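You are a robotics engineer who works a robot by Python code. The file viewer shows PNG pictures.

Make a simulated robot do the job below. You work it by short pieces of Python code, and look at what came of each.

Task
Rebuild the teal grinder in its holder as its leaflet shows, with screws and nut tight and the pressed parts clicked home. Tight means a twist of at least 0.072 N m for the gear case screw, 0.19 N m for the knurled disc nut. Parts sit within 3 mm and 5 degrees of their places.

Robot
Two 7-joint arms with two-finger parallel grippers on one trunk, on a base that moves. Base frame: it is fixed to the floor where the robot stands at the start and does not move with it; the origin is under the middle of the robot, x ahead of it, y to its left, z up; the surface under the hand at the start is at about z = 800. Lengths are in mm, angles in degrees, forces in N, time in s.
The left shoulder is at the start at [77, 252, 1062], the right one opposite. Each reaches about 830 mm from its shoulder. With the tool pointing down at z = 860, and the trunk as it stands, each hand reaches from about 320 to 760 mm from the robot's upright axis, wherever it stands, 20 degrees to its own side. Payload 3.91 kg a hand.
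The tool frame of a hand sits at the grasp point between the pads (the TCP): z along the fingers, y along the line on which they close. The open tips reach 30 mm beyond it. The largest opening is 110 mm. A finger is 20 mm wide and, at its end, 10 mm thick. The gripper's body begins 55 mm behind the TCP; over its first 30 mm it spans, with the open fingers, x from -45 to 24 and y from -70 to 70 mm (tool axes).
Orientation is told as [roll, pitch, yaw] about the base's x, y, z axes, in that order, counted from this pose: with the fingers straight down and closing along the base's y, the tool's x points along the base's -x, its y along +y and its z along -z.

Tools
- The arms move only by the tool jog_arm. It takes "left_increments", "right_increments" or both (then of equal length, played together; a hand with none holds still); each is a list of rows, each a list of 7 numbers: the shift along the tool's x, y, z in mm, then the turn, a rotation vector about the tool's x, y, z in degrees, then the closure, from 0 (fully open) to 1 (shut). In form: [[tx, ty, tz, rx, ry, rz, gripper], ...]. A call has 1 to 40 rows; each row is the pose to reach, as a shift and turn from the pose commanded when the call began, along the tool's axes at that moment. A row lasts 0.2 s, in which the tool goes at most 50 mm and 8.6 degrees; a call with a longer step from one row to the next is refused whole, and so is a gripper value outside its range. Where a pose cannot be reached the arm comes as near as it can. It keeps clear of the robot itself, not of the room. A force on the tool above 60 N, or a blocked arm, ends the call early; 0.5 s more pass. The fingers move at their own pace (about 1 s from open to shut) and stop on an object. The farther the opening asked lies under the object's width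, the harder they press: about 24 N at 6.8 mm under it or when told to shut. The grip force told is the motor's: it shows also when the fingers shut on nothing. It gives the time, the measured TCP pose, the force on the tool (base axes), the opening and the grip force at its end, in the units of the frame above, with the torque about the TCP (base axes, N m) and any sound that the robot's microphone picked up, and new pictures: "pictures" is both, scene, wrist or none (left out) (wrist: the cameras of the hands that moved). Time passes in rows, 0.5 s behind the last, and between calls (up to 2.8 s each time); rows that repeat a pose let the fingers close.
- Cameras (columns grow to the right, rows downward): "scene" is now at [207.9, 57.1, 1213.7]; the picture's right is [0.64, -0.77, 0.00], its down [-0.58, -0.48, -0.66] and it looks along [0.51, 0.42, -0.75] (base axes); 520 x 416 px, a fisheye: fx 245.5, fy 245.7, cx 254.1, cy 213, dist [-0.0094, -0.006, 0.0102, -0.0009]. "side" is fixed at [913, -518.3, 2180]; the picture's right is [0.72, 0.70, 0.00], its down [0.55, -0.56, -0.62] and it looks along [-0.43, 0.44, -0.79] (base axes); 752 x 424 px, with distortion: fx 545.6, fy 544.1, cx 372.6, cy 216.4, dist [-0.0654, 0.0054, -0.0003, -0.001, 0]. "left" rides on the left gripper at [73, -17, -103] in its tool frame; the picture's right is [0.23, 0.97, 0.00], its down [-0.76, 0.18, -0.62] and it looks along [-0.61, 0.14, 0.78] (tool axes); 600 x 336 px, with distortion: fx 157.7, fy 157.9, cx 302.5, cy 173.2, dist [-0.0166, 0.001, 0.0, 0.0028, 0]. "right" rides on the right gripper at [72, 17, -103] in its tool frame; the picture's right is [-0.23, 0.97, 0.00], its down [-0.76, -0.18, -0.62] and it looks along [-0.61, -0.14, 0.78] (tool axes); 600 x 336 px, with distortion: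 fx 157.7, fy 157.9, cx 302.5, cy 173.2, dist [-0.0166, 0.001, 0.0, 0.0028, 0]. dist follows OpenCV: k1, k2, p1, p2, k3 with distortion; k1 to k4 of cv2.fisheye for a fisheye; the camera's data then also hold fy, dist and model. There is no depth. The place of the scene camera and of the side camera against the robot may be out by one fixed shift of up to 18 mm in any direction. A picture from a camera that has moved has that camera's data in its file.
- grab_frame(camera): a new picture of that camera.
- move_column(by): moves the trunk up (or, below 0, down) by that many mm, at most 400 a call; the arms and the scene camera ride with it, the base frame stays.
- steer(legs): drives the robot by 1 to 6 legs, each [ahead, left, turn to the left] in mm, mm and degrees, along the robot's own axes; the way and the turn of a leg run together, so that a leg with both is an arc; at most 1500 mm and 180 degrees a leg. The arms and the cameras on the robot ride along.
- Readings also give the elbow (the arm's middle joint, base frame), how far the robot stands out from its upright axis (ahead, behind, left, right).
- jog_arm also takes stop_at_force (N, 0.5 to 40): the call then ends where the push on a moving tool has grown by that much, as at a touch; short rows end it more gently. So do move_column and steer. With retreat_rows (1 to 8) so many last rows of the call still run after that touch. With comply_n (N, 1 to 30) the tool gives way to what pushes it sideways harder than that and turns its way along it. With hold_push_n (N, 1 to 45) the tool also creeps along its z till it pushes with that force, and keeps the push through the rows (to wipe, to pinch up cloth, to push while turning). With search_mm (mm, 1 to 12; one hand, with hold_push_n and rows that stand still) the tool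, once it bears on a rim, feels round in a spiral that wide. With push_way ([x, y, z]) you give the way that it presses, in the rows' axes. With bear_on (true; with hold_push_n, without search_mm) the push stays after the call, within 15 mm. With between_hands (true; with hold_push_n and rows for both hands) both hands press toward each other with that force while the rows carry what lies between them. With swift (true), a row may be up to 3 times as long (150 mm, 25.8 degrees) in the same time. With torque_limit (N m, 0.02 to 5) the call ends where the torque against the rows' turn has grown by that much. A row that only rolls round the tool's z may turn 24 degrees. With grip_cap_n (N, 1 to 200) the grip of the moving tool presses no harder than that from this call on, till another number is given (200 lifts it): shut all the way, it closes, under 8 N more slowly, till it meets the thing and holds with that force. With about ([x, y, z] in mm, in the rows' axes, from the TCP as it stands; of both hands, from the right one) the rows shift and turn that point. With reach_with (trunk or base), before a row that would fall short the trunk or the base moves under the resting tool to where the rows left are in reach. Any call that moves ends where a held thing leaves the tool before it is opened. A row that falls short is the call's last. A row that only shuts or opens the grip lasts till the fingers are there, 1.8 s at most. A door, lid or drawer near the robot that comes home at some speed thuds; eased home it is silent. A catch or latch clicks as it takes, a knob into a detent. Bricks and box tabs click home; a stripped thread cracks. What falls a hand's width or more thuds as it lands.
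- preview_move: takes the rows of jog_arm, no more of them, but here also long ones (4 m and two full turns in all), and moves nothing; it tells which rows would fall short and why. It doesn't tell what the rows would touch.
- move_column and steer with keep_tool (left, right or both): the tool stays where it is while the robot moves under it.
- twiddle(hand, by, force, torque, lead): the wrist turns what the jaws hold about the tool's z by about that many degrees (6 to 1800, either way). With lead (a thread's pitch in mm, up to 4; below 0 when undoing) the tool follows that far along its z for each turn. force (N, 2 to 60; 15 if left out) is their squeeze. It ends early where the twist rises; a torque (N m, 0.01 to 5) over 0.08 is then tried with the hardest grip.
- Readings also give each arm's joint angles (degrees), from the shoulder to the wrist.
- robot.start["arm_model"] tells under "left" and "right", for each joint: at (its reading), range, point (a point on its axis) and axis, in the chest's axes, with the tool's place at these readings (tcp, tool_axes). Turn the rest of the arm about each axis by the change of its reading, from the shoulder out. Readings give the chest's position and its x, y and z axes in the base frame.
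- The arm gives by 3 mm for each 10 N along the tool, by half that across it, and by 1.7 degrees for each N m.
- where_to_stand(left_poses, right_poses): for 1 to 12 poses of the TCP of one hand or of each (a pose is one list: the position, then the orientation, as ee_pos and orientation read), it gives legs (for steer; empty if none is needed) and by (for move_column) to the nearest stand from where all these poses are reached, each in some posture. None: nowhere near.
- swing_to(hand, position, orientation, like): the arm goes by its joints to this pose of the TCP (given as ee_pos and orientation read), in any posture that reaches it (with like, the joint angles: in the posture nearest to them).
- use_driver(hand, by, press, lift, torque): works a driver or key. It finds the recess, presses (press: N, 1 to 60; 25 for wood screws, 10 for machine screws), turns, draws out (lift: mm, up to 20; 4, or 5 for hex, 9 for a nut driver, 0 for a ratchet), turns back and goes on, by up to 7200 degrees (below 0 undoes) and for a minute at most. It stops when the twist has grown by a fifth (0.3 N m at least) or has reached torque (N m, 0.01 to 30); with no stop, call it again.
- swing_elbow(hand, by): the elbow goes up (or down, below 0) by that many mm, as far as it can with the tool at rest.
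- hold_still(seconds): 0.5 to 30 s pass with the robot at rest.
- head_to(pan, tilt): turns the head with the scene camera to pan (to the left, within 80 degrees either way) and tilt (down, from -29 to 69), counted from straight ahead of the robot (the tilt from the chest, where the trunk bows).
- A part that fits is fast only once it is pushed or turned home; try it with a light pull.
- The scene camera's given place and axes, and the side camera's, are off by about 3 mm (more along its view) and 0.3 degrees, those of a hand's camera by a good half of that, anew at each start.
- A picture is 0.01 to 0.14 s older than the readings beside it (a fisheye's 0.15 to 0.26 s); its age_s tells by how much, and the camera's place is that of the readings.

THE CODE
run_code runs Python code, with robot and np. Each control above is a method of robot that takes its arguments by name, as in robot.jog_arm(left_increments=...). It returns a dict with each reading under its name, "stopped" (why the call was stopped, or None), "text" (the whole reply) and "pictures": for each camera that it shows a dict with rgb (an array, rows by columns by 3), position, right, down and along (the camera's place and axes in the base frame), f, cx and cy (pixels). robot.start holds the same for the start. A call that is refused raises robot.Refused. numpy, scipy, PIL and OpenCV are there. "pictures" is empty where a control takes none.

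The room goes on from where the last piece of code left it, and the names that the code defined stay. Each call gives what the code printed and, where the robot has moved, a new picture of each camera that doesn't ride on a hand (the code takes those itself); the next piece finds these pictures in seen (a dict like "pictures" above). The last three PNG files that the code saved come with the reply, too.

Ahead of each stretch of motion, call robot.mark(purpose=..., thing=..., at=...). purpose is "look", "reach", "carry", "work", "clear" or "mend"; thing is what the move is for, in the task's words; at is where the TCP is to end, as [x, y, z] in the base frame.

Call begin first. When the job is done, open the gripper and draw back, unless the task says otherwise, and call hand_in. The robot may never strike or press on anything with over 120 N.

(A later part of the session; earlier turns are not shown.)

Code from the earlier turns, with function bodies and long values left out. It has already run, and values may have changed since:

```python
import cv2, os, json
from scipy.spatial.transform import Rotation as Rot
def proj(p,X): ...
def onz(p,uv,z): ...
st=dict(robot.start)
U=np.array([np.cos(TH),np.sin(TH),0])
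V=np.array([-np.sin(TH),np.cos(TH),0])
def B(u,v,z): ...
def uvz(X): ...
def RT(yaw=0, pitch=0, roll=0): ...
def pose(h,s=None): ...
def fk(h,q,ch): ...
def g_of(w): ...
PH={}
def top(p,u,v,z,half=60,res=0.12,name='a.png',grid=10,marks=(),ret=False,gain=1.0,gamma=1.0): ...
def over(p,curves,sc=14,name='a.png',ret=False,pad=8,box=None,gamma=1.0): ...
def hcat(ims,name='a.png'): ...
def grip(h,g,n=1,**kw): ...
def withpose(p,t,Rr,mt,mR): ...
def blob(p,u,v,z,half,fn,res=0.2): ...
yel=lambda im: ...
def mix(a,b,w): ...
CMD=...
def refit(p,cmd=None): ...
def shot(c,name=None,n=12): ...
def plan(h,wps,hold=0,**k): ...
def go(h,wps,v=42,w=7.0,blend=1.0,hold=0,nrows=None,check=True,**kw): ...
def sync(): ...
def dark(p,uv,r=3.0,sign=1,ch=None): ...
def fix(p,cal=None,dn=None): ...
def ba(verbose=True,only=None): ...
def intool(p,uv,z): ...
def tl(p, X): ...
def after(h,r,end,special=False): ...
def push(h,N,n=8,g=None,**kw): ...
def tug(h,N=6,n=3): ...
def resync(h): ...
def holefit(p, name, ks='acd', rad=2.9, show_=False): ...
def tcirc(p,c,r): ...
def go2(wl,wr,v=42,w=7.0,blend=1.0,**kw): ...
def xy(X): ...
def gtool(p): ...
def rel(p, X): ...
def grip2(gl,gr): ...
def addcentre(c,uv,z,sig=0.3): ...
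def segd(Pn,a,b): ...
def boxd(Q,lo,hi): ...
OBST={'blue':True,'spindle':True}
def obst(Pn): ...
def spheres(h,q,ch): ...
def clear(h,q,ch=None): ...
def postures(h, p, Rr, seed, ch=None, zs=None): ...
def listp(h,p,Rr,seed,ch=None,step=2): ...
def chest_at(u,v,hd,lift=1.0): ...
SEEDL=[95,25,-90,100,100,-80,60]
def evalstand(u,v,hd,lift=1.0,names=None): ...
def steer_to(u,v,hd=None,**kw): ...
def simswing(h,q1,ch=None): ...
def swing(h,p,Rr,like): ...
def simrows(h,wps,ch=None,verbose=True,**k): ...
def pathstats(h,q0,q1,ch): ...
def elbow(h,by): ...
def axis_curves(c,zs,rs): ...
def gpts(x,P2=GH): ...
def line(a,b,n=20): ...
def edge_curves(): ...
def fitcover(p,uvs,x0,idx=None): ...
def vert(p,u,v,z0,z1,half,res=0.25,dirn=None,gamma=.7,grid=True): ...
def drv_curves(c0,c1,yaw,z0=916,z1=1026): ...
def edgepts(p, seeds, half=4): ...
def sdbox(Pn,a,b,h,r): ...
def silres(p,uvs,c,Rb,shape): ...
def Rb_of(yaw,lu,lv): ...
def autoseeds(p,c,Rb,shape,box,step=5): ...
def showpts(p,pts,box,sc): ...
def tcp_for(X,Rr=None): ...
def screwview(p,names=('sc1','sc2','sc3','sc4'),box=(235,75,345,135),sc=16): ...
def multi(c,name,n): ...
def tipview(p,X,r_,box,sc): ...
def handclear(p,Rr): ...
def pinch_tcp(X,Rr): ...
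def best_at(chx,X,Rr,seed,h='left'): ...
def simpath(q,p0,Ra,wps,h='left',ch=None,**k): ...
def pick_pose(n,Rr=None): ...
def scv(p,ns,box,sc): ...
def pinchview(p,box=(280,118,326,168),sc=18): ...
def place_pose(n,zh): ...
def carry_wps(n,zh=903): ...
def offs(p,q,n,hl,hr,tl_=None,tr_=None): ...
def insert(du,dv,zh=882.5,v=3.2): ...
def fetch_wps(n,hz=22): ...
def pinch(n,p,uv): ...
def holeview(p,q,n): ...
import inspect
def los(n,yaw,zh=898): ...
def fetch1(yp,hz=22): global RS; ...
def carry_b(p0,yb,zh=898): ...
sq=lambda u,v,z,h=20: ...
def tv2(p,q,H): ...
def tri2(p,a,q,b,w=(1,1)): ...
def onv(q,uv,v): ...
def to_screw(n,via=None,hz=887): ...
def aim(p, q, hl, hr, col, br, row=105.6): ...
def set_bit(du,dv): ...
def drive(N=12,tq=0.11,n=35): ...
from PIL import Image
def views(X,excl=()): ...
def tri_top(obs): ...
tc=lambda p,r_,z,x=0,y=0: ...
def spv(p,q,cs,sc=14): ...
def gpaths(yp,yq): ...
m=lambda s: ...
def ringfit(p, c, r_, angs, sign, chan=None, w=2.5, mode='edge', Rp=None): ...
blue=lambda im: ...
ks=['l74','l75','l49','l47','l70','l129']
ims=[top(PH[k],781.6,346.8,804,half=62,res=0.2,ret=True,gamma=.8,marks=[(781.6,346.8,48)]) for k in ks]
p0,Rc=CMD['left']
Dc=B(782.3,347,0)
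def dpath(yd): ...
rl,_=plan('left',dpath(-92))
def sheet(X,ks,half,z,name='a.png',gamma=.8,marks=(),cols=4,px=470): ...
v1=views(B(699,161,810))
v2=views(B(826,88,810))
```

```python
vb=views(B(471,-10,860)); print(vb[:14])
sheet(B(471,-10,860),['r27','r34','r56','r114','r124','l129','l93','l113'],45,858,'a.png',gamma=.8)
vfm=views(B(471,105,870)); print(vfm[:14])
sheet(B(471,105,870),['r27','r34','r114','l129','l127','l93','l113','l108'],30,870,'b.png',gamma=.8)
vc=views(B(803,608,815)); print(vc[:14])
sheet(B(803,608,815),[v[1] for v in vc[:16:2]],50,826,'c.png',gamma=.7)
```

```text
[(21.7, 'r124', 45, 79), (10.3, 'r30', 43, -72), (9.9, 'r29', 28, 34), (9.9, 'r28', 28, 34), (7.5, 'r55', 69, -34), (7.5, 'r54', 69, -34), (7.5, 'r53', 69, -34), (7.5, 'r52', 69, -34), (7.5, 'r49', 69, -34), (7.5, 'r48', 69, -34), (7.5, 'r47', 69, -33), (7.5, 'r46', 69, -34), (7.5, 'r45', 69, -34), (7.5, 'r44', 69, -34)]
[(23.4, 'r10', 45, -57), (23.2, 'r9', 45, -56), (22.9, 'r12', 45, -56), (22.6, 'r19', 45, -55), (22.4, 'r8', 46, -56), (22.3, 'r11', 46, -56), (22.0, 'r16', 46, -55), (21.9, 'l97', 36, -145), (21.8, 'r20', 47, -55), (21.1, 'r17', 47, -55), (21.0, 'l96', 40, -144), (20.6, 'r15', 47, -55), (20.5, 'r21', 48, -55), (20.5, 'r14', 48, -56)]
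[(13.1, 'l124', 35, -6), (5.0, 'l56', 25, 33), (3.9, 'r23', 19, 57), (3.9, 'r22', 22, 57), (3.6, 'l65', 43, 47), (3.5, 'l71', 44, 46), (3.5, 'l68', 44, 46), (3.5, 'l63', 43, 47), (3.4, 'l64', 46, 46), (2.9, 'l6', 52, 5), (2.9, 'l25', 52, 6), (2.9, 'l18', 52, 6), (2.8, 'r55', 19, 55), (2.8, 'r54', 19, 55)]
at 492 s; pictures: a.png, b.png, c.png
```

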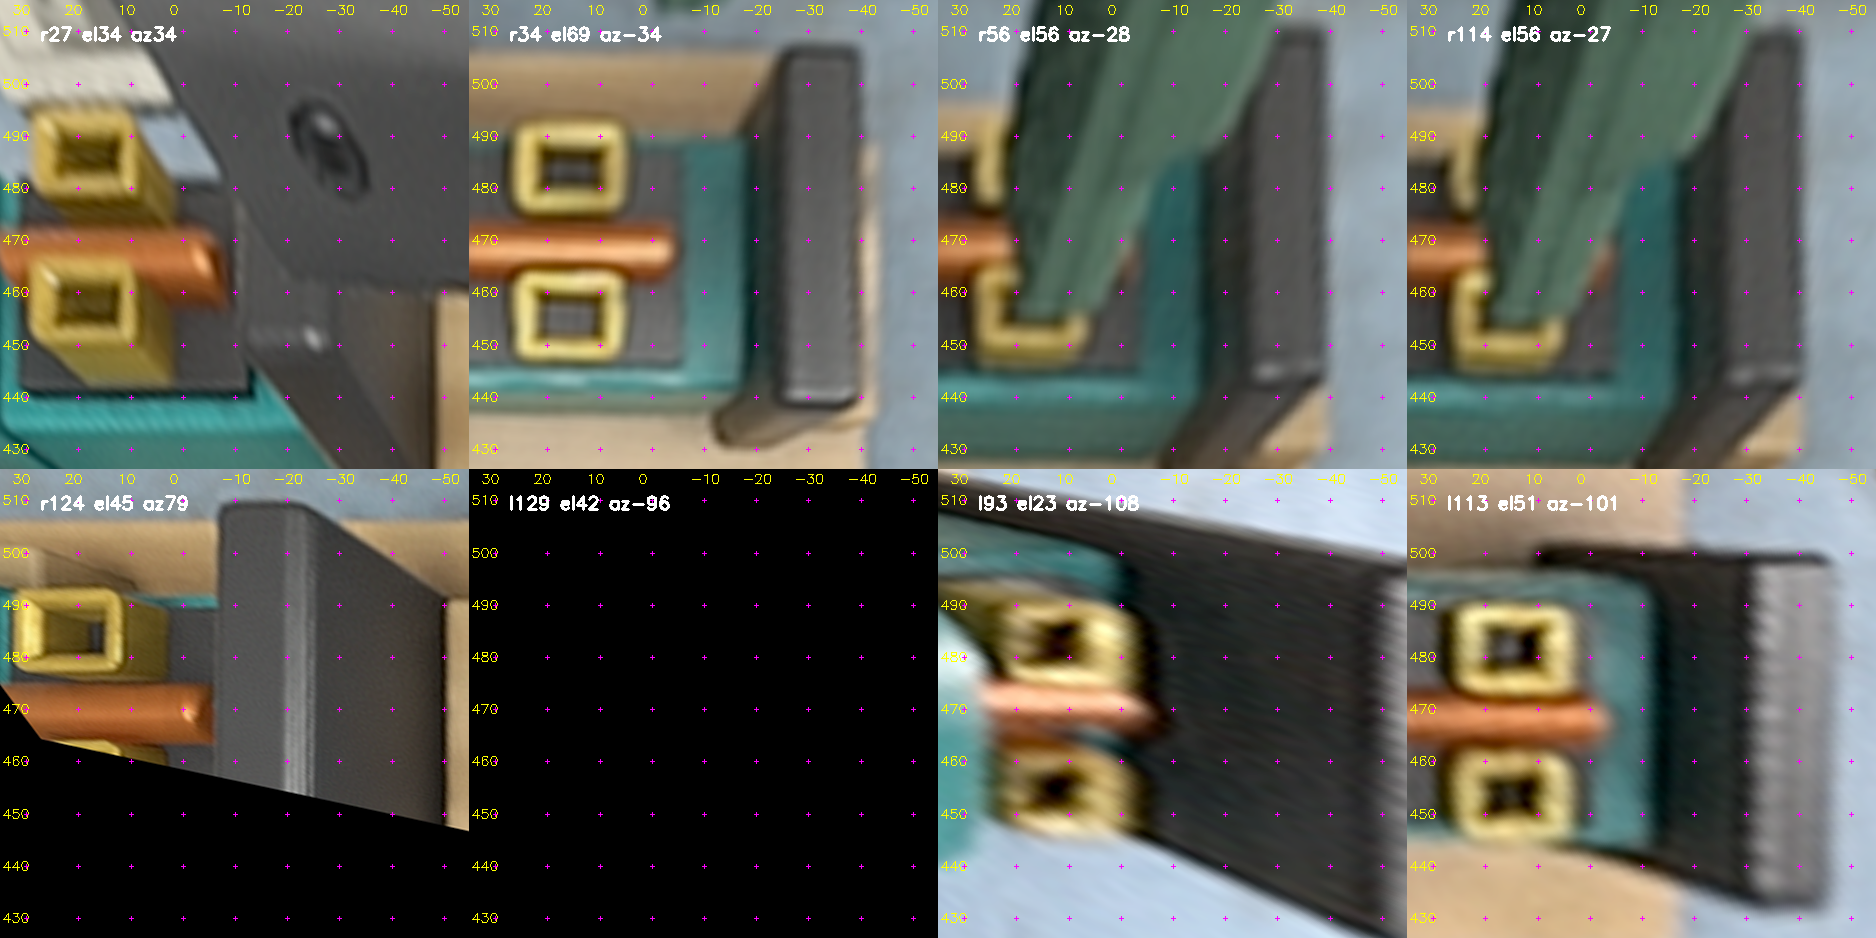

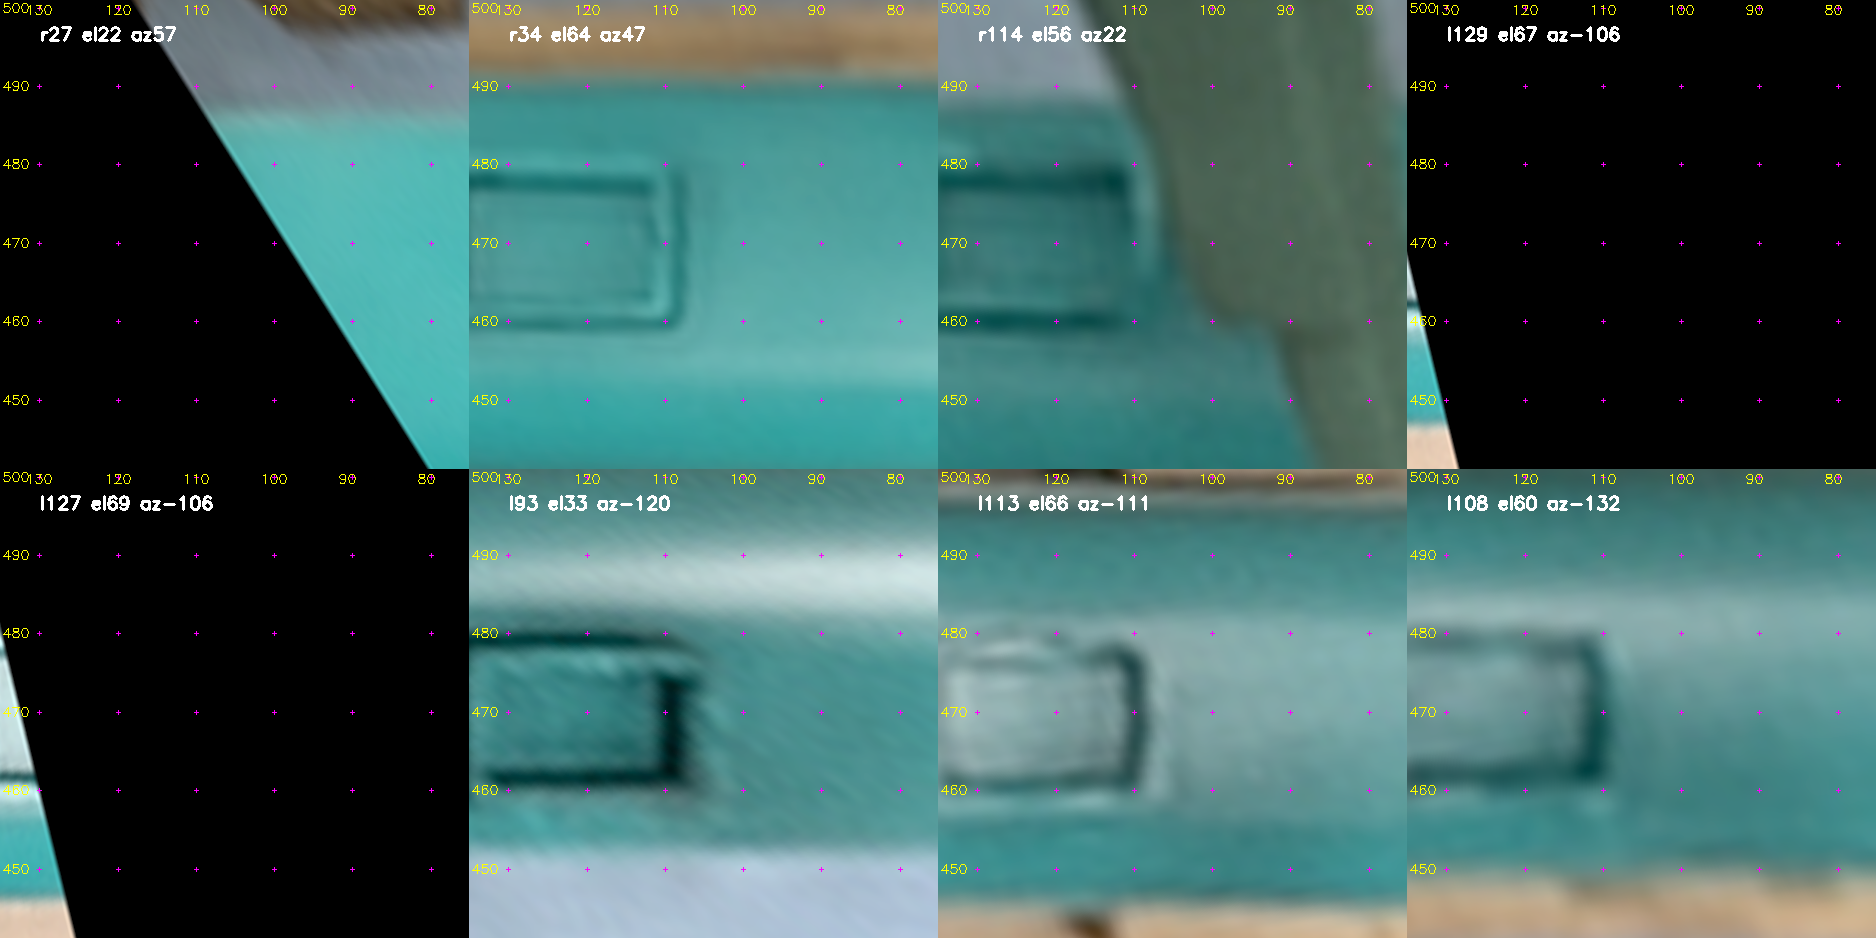

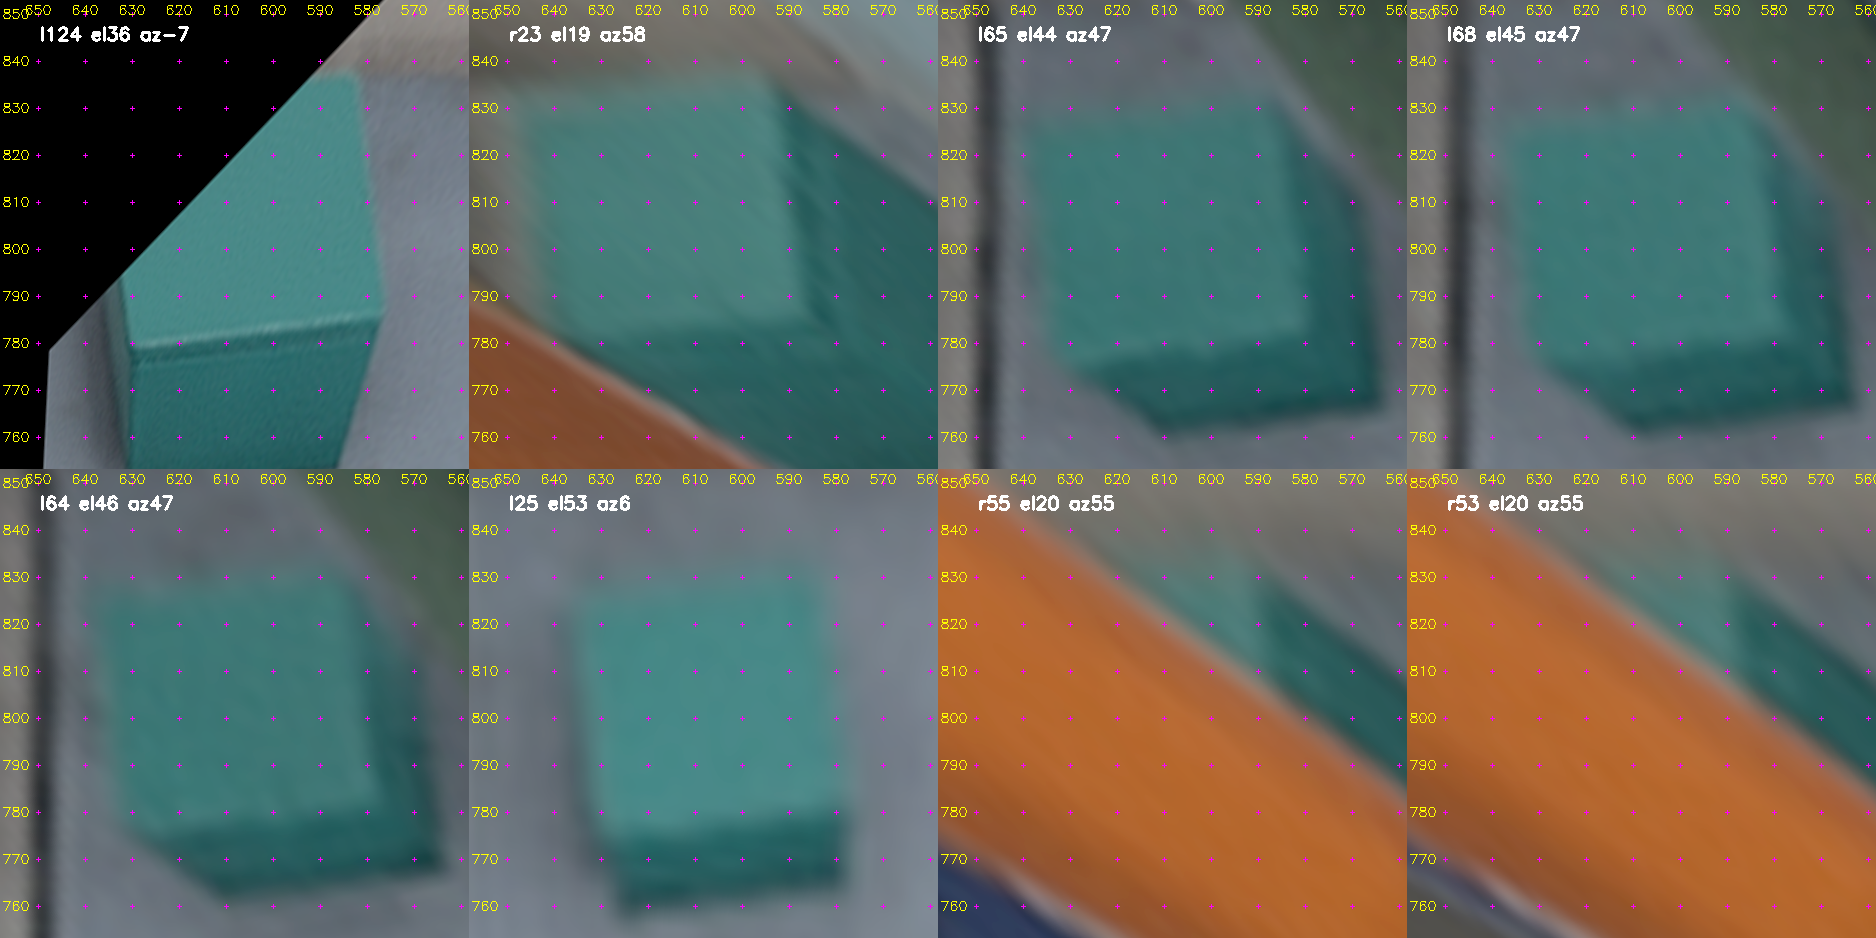

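```python
def tipat(X,Rr,z=24): return np.asarray(X)-Rr@np.array([0,0,z])
def bestclear(ch,pp,Rr):
    fam=postures('left',pp,Rr,SEEDL,ch)
    if not fam: return None
    o=[(clear('left',q_,ch)[0],int(fk('left',q_,ch)[2][3][2]),int(q_[3])) for q_ in fam]
    hi=max(o,key=lambda t:(t[0][0],t[1])); ok=[t[1] for t in o if t[0][0]>=min(12,hi[0][0])]
    return (hi[0][0],hi[0][1][:4],min(ok),hi[1],hi[2])
for yw,pt,rl_ in[(-90,-15,0),(-90,-20,0),(-109,-20,0),(-109,-25,0),(-109,-30,0),(-109,-25,8),(-109,-25,-8),(-109,-30,12),(-109,-30,-12),(-19,-15,20),(-19,-15,-20)]:
    Rr=RT(yw,pt,rl_); print(yw,pt,rl_,'axis up',(uvz(-Rr[:,2]*100)),'b1',handclear(tipat(B(704,163.5,815),Rr),Rr),'b2',handclear(tipat(B(825,83.5,815),Rr),Rr))
```

```text
-90 -15 0 axis up [ 0.  25.9 96.6] b1 (43, 'leaflet', 'body') b2 (-21, 'wall', 'body')
-90 -20 0 axis up [ 0.  34.2 94. ] b1 (38, 'block', 'cam') b2 (-21, 'wall', 'body')
-109 -20 0 axis up [11.1 32.3 94. ] b1 (41, 'block', 'body') b2 (-34, 'wall', 'body')
-109 -25 0 axis up [13.8 40.  90.6] b1 (35, 'block', 'body') b2 (-38, 'wall', 'wrist')
-109 -30 0 axis up [16.3 47.3 86.6] b1 (31, 'block', 'body') b2 (-44, 'wall', 'wrist')
-109 -25 8 axis up [ 0.5 44.1 89.7] b1 (25, 'block', 'body') b2 (-21, 'wall', 'body')
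-109 -25 -8 axis up [26.8 35.  89.7] b1 (48, 'block', 'body') b2 (-66, 'wall', 'wrist')
-109 -30 12 axis up [-3.7 53.  84.7] b1 (17, 'block', 'body') b2 (-17, 'wall', 'body')
-109 -30 -12 axis up [35.6 39.5 84.7] b1 (36, 'wall', 'wrist') b2 (-85, 'wall', 'wrist')
-19 -15 20 axis up [-34.1 -24.4  90.8] b1 (-18, 'leaflet', 'flange') b2 (-27, 'leafback', 'cam')
-19 -15 -20 axis up [-11.9  40.3  90.8] b1 (32, 'block', 'cam') b2 (-2, 'leafback', 'body')
at 492 s; pictures: none, as the robot has not moved
```

```python
a=np.array(Image.fromarray(PH['l40']['rgb']).resize((1800,1008),Image.BICUBIC)); Image.fromarray(a).save('a.png')
a=np.array(Image.fromarray(PH['l114']['rgb']).crop((380,0,600,200)).resize((1320,1200),Image.BICUBIC)); Image.fromarray(a).save('b.png')
d=multi('side','d130',8); a=np.array(Image.fromarray(d['rgb']).crop((400,200,600,424)).resize((1000,1120),Image.BICUBIC)); Image.fromarray(a).save('c.png')
print(OBST if isinstance(OBST,dict) else '')
for X in[(800,50,900),(800,100,900),(760,50,900),(760,0,900),(800,0,850),(700,50,900),(780,20,950),(780,80,820)]: print(X,{k:round(float(v[0])) for k,v in obst(np.array([B(*X)])).items() if k.startswith('leaf')})
```

```text
{'blue': True, 'spindle': True}
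(800, 50, 900) {'leaflet': 144, 'leafback': 10}
(800, 100, 900) {'leaflet': 144, 'leafback': 41}
(760, 50, 900) {'leaflet': 110, 'leafback': 0}
(760, 0, 900) {'leaflet': 110, 'leafback': 0}
(800, 0, 850) {'leaflet': 169, 'leafback': 10}
(700, 50, 900) {'leaflet': 58, 'leafback': 0}
(780, 20, 950) {'leaflet': 102, 'leafback': 20}
(780, 80, 820) {'leaflet': 167, 'leafback': 20}
at 492 s; pictures: a.png, b.png, c.png
```

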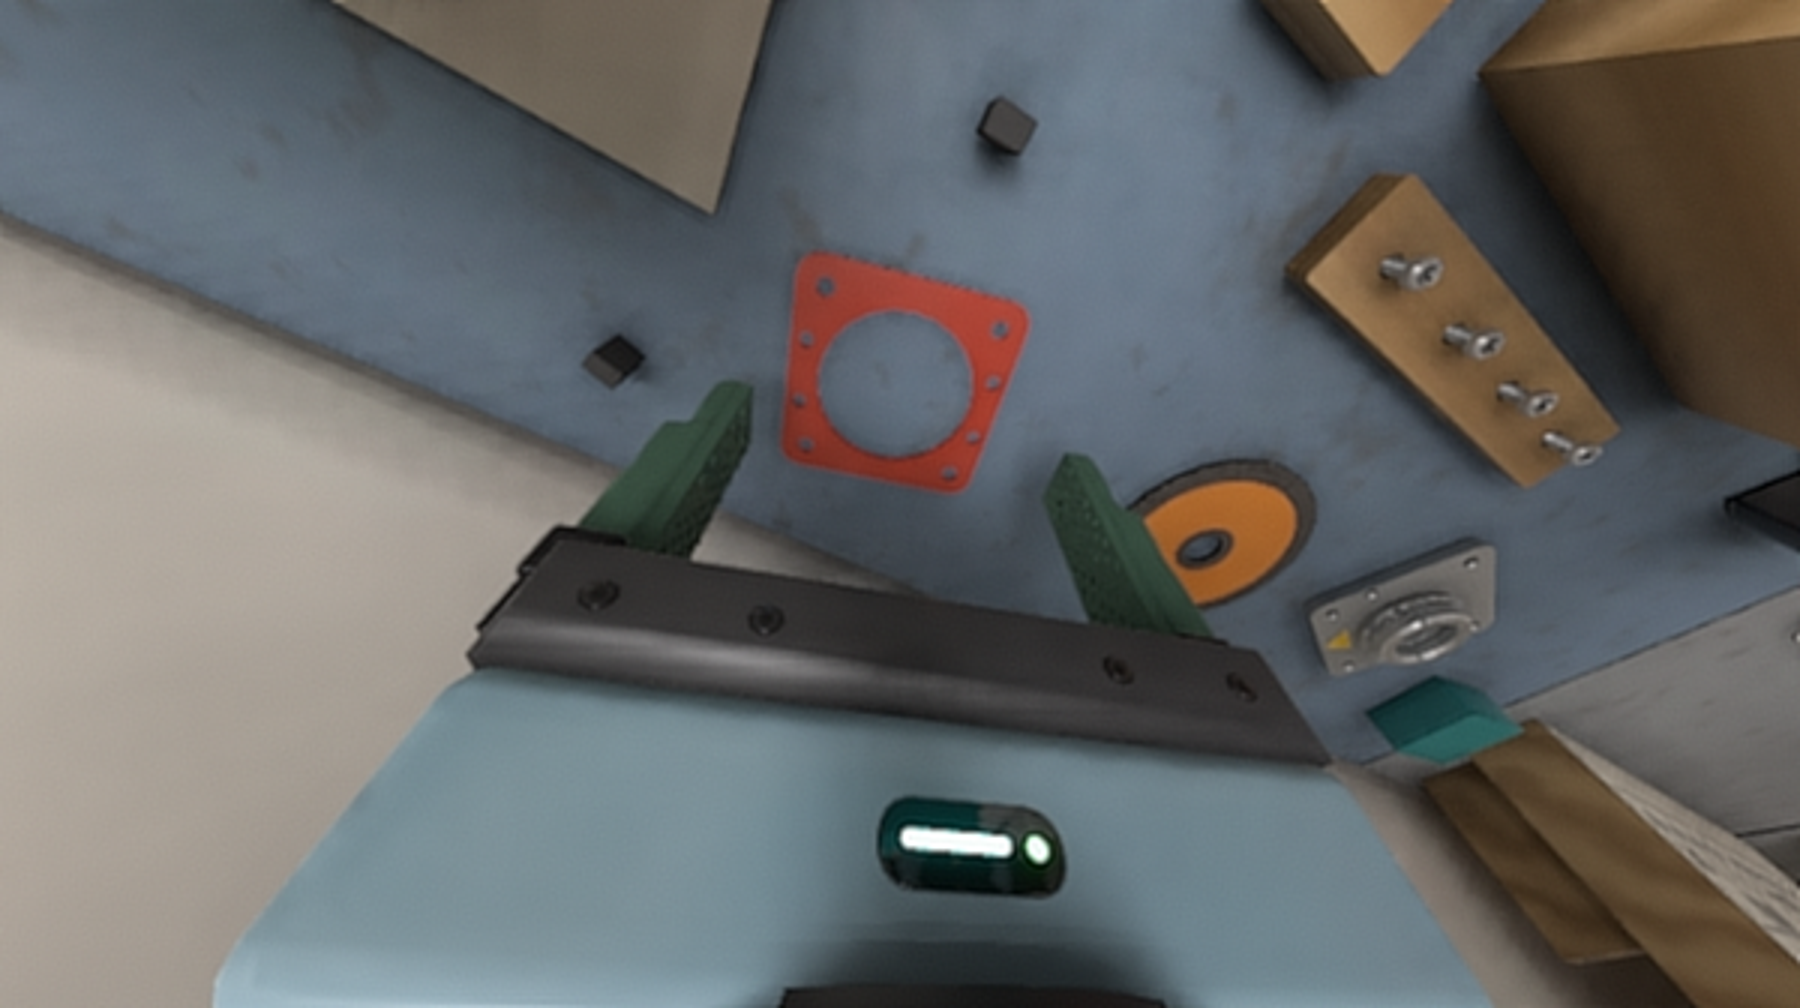

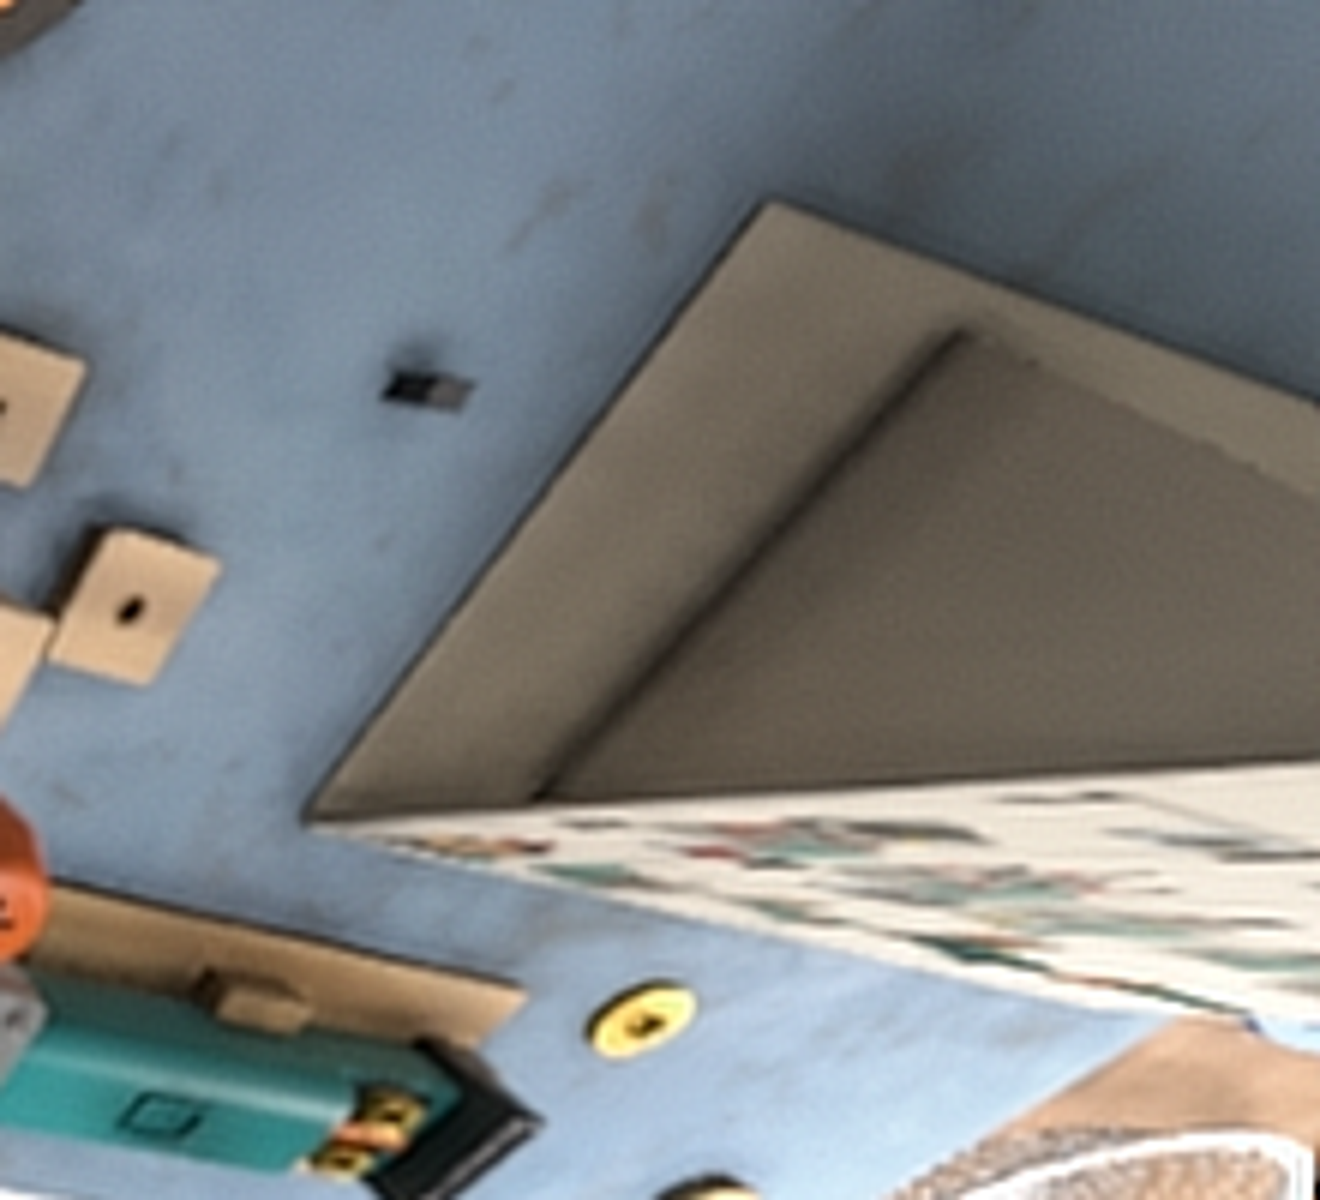

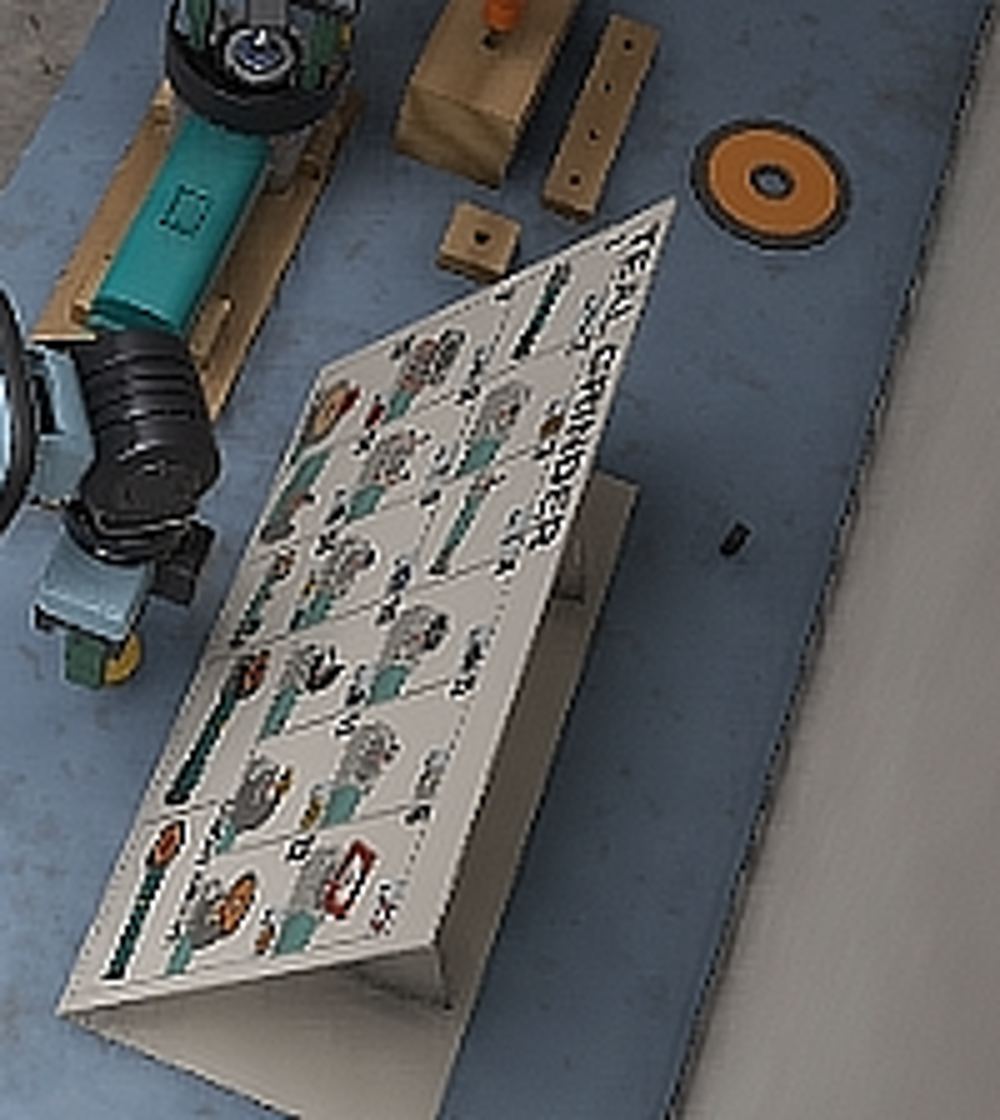

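```python
l40=PH['l40']; l114=PH['l114']; d=PH['d130']
print('base corner',uvz(onz(l40,(238,70.7),803)),uvz(onz(l114,(380+771/6-.5,202/6-.5),803)),uvz(onz(d,(400+638/5-.5,200+487/5-.5),803)))
print('gusset foot',uvz(onz(l114,(380+965/6-.5,330/6-.5),803)),uvz(onz(l114,(380+538/6-.5,797/6-.5),803)),uvz(onz(d,(400+585/5-.5,200+600/5-.5),803)))
ft=onz(l114,(380+965/6-.5,330/6-.5),803); vg=uvz(ft)[1]
print('gusset edge',uvz(onv(l114,(599.5,497/6-.5),vg)),uvz(onv(l114,(380+1100/6-.5,392/6-.5),vg)))
print('table back edge',[uvz(onz(l40,(x/3-.5,y/3-.5),800)) for x,y in[(0,212),(300,337),(600,463),(900,590)]])
print('wall foot side cam',[uvz(onz(d,(400+x/5-.5,200+y/5-.5),800)) for x,y in[(985,10),(850,530),(700,1110)]])
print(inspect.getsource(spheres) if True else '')
```

```text
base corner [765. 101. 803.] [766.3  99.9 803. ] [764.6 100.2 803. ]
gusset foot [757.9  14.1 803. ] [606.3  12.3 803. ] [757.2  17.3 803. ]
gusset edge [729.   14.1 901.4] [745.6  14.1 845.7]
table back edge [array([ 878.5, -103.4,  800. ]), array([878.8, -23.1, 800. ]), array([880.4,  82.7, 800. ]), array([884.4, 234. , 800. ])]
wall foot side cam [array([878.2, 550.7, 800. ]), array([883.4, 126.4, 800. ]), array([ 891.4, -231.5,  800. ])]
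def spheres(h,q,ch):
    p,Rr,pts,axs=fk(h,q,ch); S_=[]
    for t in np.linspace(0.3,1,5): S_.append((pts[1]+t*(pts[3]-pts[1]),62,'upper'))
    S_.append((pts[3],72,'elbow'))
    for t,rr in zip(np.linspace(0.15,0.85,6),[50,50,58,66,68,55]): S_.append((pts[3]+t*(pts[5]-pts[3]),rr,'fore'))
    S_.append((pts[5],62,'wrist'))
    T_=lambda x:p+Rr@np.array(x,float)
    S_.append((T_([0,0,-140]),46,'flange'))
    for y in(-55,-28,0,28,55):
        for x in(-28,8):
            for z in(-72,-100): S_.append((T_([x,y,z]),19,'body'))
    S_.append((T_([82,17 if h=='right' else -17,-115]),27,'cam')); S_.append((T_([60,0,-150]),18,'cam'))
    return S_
at 492 s; pictures: none, as the robot has not moved
```

```python
def boxlines(P,Rr,x0,x1,y0,y1,z0,z1):
    T_=lambda x,y,z: P+Rr@np.array([x,y,z],float)
    return np.array([T_(*c) for c in[(x0,y0,z0),(x1,y0,z0),(x1,y1,z0),(x0,y1,z0),(x0,y0,z0),(x0,y0,z1),(x1,y0,z1),(x1,y0,z0),(x1,y0,z1),(x1,y1,z1),(x1,y1,z0),(x1,y1,z1),(x0,y1,z1),(x0,y1,z0),(x0,y1,z1),(x0,y0,z1)]])
s=multi('scene','s130',8)
ims=[]
for pp,h in[(d,'right'),(s,'left'),(d,'left')]:
    P,Rr=pose(h); cs=[boxlines(P,Rr,-26,26,-72,72,-55,-115),boxlines(P,Rr,-50,-26,-22,22,-60,-115)]
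    uv=proj(pp,P+Rr@np.array([0,0,-100.]))[0].astype(int)
    ims.append(over(pp,cs,6,box=(uv[0]-52,uv[1]-55,uv[0]+52,uv[1]+55),ret=True,gamma=.7))
hcat(ims)
```

```text
at 492 s; pictures: a.png
```

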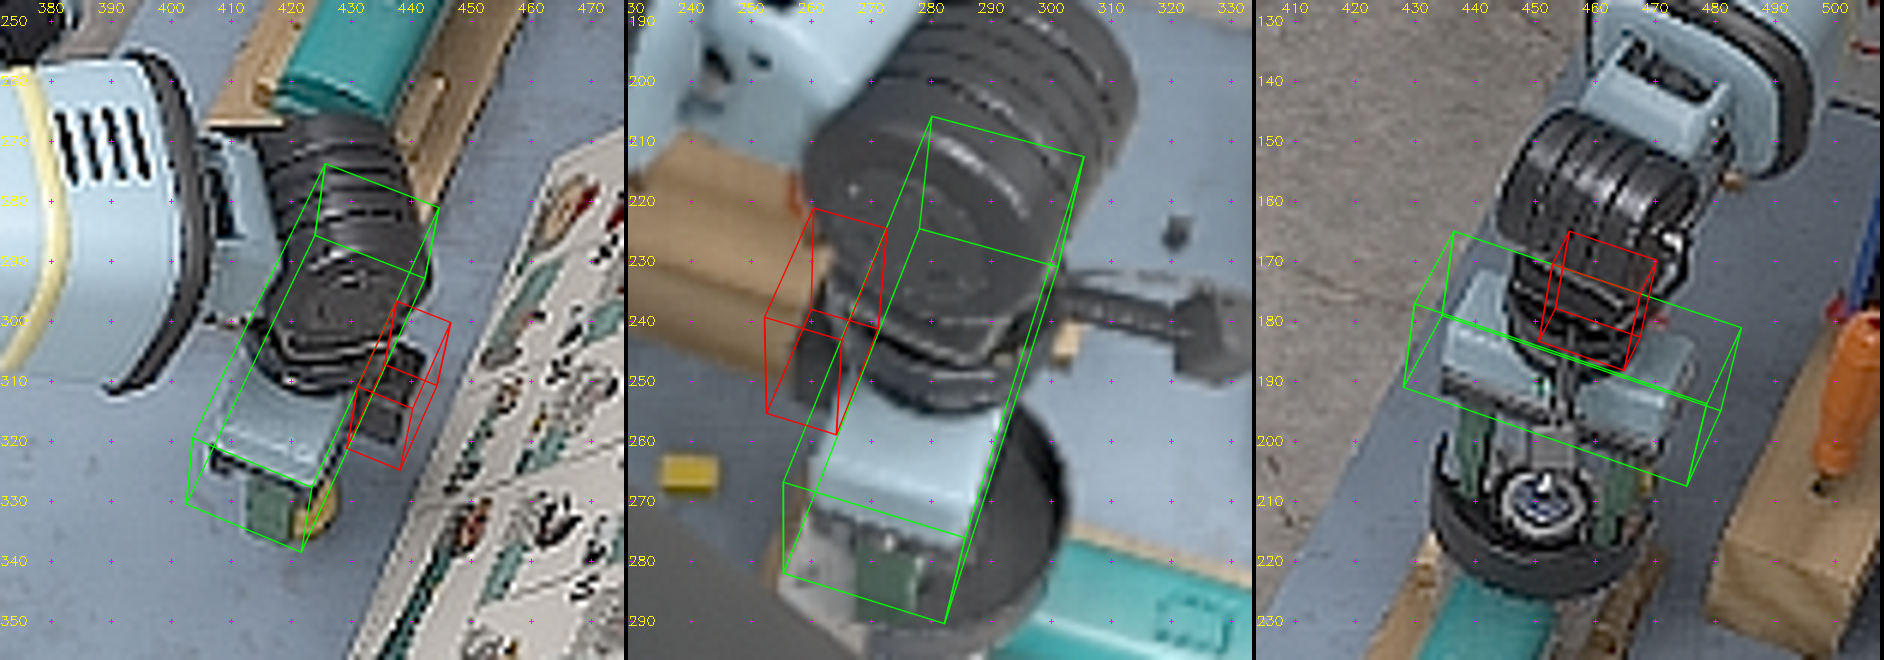

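```python
obst_old=obst
def obst(P):
    o=obst_old(P); Q=np.c_[P@U,P@V,P[:,2]]
    # gusset: a triangle in the plane v=14; base plate
    tri_=np.array([[760,800],[694,1025],[570,800]],float); q2=Q[:,[0,2]]; ds=[]; ins=np.ones(len(Q),bool)
    for a,b in zip(tri_,np.roll(tri_,-1,0)):
        t=np.clip((q2-a)@(b-a)/((b-a)@(b-a)),0,1); ds.append(np.linalg.norm(q2-a-t[:,None]*(b-a),axis=1)); ins&=((b-a)[0]*(q2-a)[:,1]-(b-a)[1]*(q2-a)[:,0])>=0
    d2=np.where(ins,0,np.min(ds,0)); o['leafback']=np.hypot(d2,np.maximum(np.abs(Q[:,1]-13)-3,0))
    return o
def handS(p,Rr,h='left'):
    T_=lambda x:p+Rr@np.array(x,float); S_=[(T_([0,0,-140]),43,'flange')]
    for y in(-49,-24,0,24,49):
        for x in(-16,16):
            for z in(-63,-100): S_.append((T_([x,y,z]),11,'body'))
    for z in(-70,-100): S_.append((T_([-32,0,z]),20,'lug'))
    S_.append((T_([82,17 if h=='right' else -17,-115]),27,'cam')); S_.append((T_([60,0,-150]),18,'cam')); return S_
def spheres(h,q,ch):
    p,Rr,pts,axs=fk(h,q,ch); S_=[]
    for t in np.linspace(0.3,1,5): S_.append((pts[1]+t*(pts[3]-pts[1]),62,'upper'))
    S_.append((pts[3],72,'elbow'))
    for t,rr in zip(np.linspace(0.15,0.85,6),[50,50,58,66,68,55]): S_.append((pts[3]+t*(pts[5]-pts[3]),rr,'fore'))
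    S_.append((pts[5],58,'wrist')); return S_+handS(p,Rr,h)
def handclear(p,Rr):
    S_=handS(p,Rr)+[(p+Rr@np.array([0,0,-190.]),58,'wrist')]; Pn=np.array([s[0] for s in S_]); rr=np.array([s[1] for s in S_]); out=[]
    for k,d in obst(Pn).items(): i=(d-rr).argmin(); out.append((int(round((d-rr)[i])),k,S_[i][2]))
    return min(out)
B2=B(825,83.5,814); B1=B(704,163.5,814)
for yw in(-19.3,160.7,-109.3,70.7):
    o=[]
    for pt in range(-35,36,5):
        for ro in(-20,-10,0,10,20):
            Rr=RT(yw,pt,ro); o.append((handclear(tipat(B2,Rr),Rr),pt,ro))
    print(yw,sorted([x for x in o if x[2]==0],reverse=True)[:3]); print('      ',sorted(o,reverse=True)[:4])
```

```text
-19.3 [((15, 'leaflet', 'wrist'), -10, 0), ((11, 'wall', 'lug'), -5, 0), ((2, 'leaflet', 'wrist'), -15, 0)]
       [((40, 'wall', 'body'), -35, -20), ((35, 'wall', 'body'), -30, -20), ((29, 'wall', 'body'), -25, -20), ((23, 'wall', 'lug'), -20, -20)]
160.7 [((-9, 'leaflet', 'wrist'), 20, 0), ((-18, 'leaflet', 'wrist'), 25, 0), ((-20, 'wall', 'cam'), 15, 0)]
       [((10, 'leaflet', 'wrist'), 35, 10), ((9, 'wall', 'cam'), 35, 20), ((9, 'wall', 'cam'), 30, 10), ((-3, 'wall', 'cam'), 30, 20)]
-109.3 [((8, 'wall', 'body'), 35, 0), ((6, 'wall', 'body'), 30, 0), ((3, 'wall', 'body'), 25, 0)]
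       [((14, 'leaflet', 'wrist'), -10, 20), ((13, 'wall', 'body'), -15, 20), ((11, 'wall', 'body'), -20, 20), ((8, 'wall', 'body'), 35, 0)]
70.7 [((8, 'wall', 'body'), -35, 0), ((6, 'wall', 'body'), -30, 0), ((3, 'wall', 'body'), -25, 0)]
       [((14, 'leaflet', 'wrist'), 10, -20), ((13, 'wall', 'body'), 15, -20), ((11, 'wall', 'body'), 20, -20), ((8, 'wall', 'body'), 25, -20)]
at 492 s; pictures: none, as the robot has not moved
```

```python
import time; t0=time.time()
for yw,pt,ro in[(-19.3,-8,0),(-19.3,-15,-10)]:
    Rr=RT(yw,pt,ro); pp=tipat(B2,Rr); print(yw,pt,ro,handclear(pp,Rr))
    for hd in(-19,-35,-50,-65):
        row=[]
        for v in(160,220,280,340,400):
            ch=chest_at(170,v,hd); sh=fk('left',SEEDL,ch)[2][1]
            row.append((v,bestclear(ch,pp,Rr) if np.linalg.norm(sh-(pp-Rr[:,2]*190))<660 else None))
        print('  ',hd,row)
print(time.time()-t0)
```

```text
-19.3 -8 0 (15, 'wall', 'lug')
   -19 [(160, (-18, 'leaf', 1109, 1118, 30)), (220, None), (280, None), (340, None), (400, None)]
   -35 [(160, (6, 'leaf', 1104, 1104, 67)), (220, (4, 'leaf', 1101, 1119, 54)), (280, (-5, 'leaf', 1091, 1129, 32)), (340, None), (400, None)]
   -50 [(160, (12, 'leaf', 1099, 1136, 86)), (220, (13, 'leaf', 1100, 1139, 77)), (280, (13, 'leaf', 1091, 1110, 66)), (340, (10, 'leaf', 1107, 1107, 49)), (400, None)]
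   -65 [(160, (14, 'leaf', 1107, 1107, 99)), (220, (15, 'leaf', 1079, 1181, 92)), (280, (15, 'leaf', 1079, 1190, 84)), (340, (15, 'leaf', 1074, 1163, 74)), (400, (15, 'leaf', 1083, 1117, 59))]
-19.3 -15 -10 (21, 'wall', 'lug')
   -19 [(160, (21, 'leaf', 1119, 1164, 48)), (220, (20, 'leaf', 1075, 1125, 28)), (280, None), (340, None), (400, None)]
   -35 [(160, (21, 'wall', 1118, 1238, 75)), (220, (21, 'wall', 1110, 1227, 66)), (280, (21, 'wall', 1124, 1206, 52)), (340, (21, 'wall', 1080, 1156, 27)), (400, None)]
   -50 [(160, (21, 'wall', 1111, 1241, 92)), (220, (21, 'wall', 1103, 1242, 85)), (280, (21, 'wall', 1086, 1238, 76)), (340, (21, 'wall', 1098, 1224, 64)), (400, (21, 'wall', 1055, 1195, 46))]
   -65 [(160, (21, 'leaf', 1212, 1292, 103)), (220, (21, 'wall', 1097, 1227, 98)), (280, (21, 'wall', 1078, 1237, 92)), (340, (21, 'wall', 1082, 1238, 83)), (400, (21, 'wall', 1080, 1232, 72))]
3.2433922290802
at 492 s; pictures: none, as the robot has not moved
```

```python
x,y,h=st['robot x, y, heading']; c0=np.array([x,y,0.])
Rz=Rot.from_euler('z',h,degrees=True).as_matrix()
def rect(z,a0,a1,b): return np.array([c0+Rz@np.array([a,bb,z]) for a,bb in[(a0,-b),(a1,-b),(a1,b),(a0,b),(a0,-b)]])
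im=over(d,[rect(800,-120,120,160),rect(0,-120,200,190),np.array([B(350,-300,800),B(350,650,800)]),rect(1000,-120,120,160)],5,box=(230,100,460,370),ret=True,gamma=.7)
hcat([im])
print(robot.start['text'][:1500])
```

```text
time: 0.0
left_ee_pos: [317.1, 416.1, 1105.3]
left_orientation: [0.0, 0.0, 0.0]
left_contact_force: [-0.3, 0.0, 1.4]
left_torque: [0.03, 0.0, -0.02]
left_gripper_width: 110.0
left_gripper_force: 0.0
left_joint angles: [53.9, 118.2, 6.2, 120.0, 128.2, -100.0, 29.6]
left_elbow: [46.5, 546.1, 1223.3]
right_ee_pos: [495.3, 51.1, 1069.5]
right_orientation: [0.0, -0.1, 0.0]
right_contact_force: [0.4, 0.5, 0.4]
right_torque: [-0.02, -0.01, -0.02]
right_gripper_width: 110.2
right_gripper_force: 0.0
right_joint angles: [135.3, -0.9, -71.8, 71.8, -82.7, 110.9, -103.8]
right_elbow: [399.3, -218.8, 1149.8]
trunk travel left (down, up): [-325.0, 189.0]
robot x, y, heading: [0.4, -3.3, -0.0]
stands out: [541.0, 311.0, 624.0, 313.0]
chest position: [59.9, -0.2, 1071.9]
chest axes: [[0.8457, 0.0, -0.5337], [0.0, 1.0, 0.0], [0.5337, 0.0, 0.8457]]
head pan, tilt: [39.5, 49.0]
at 492 s; pictures: a.png
```

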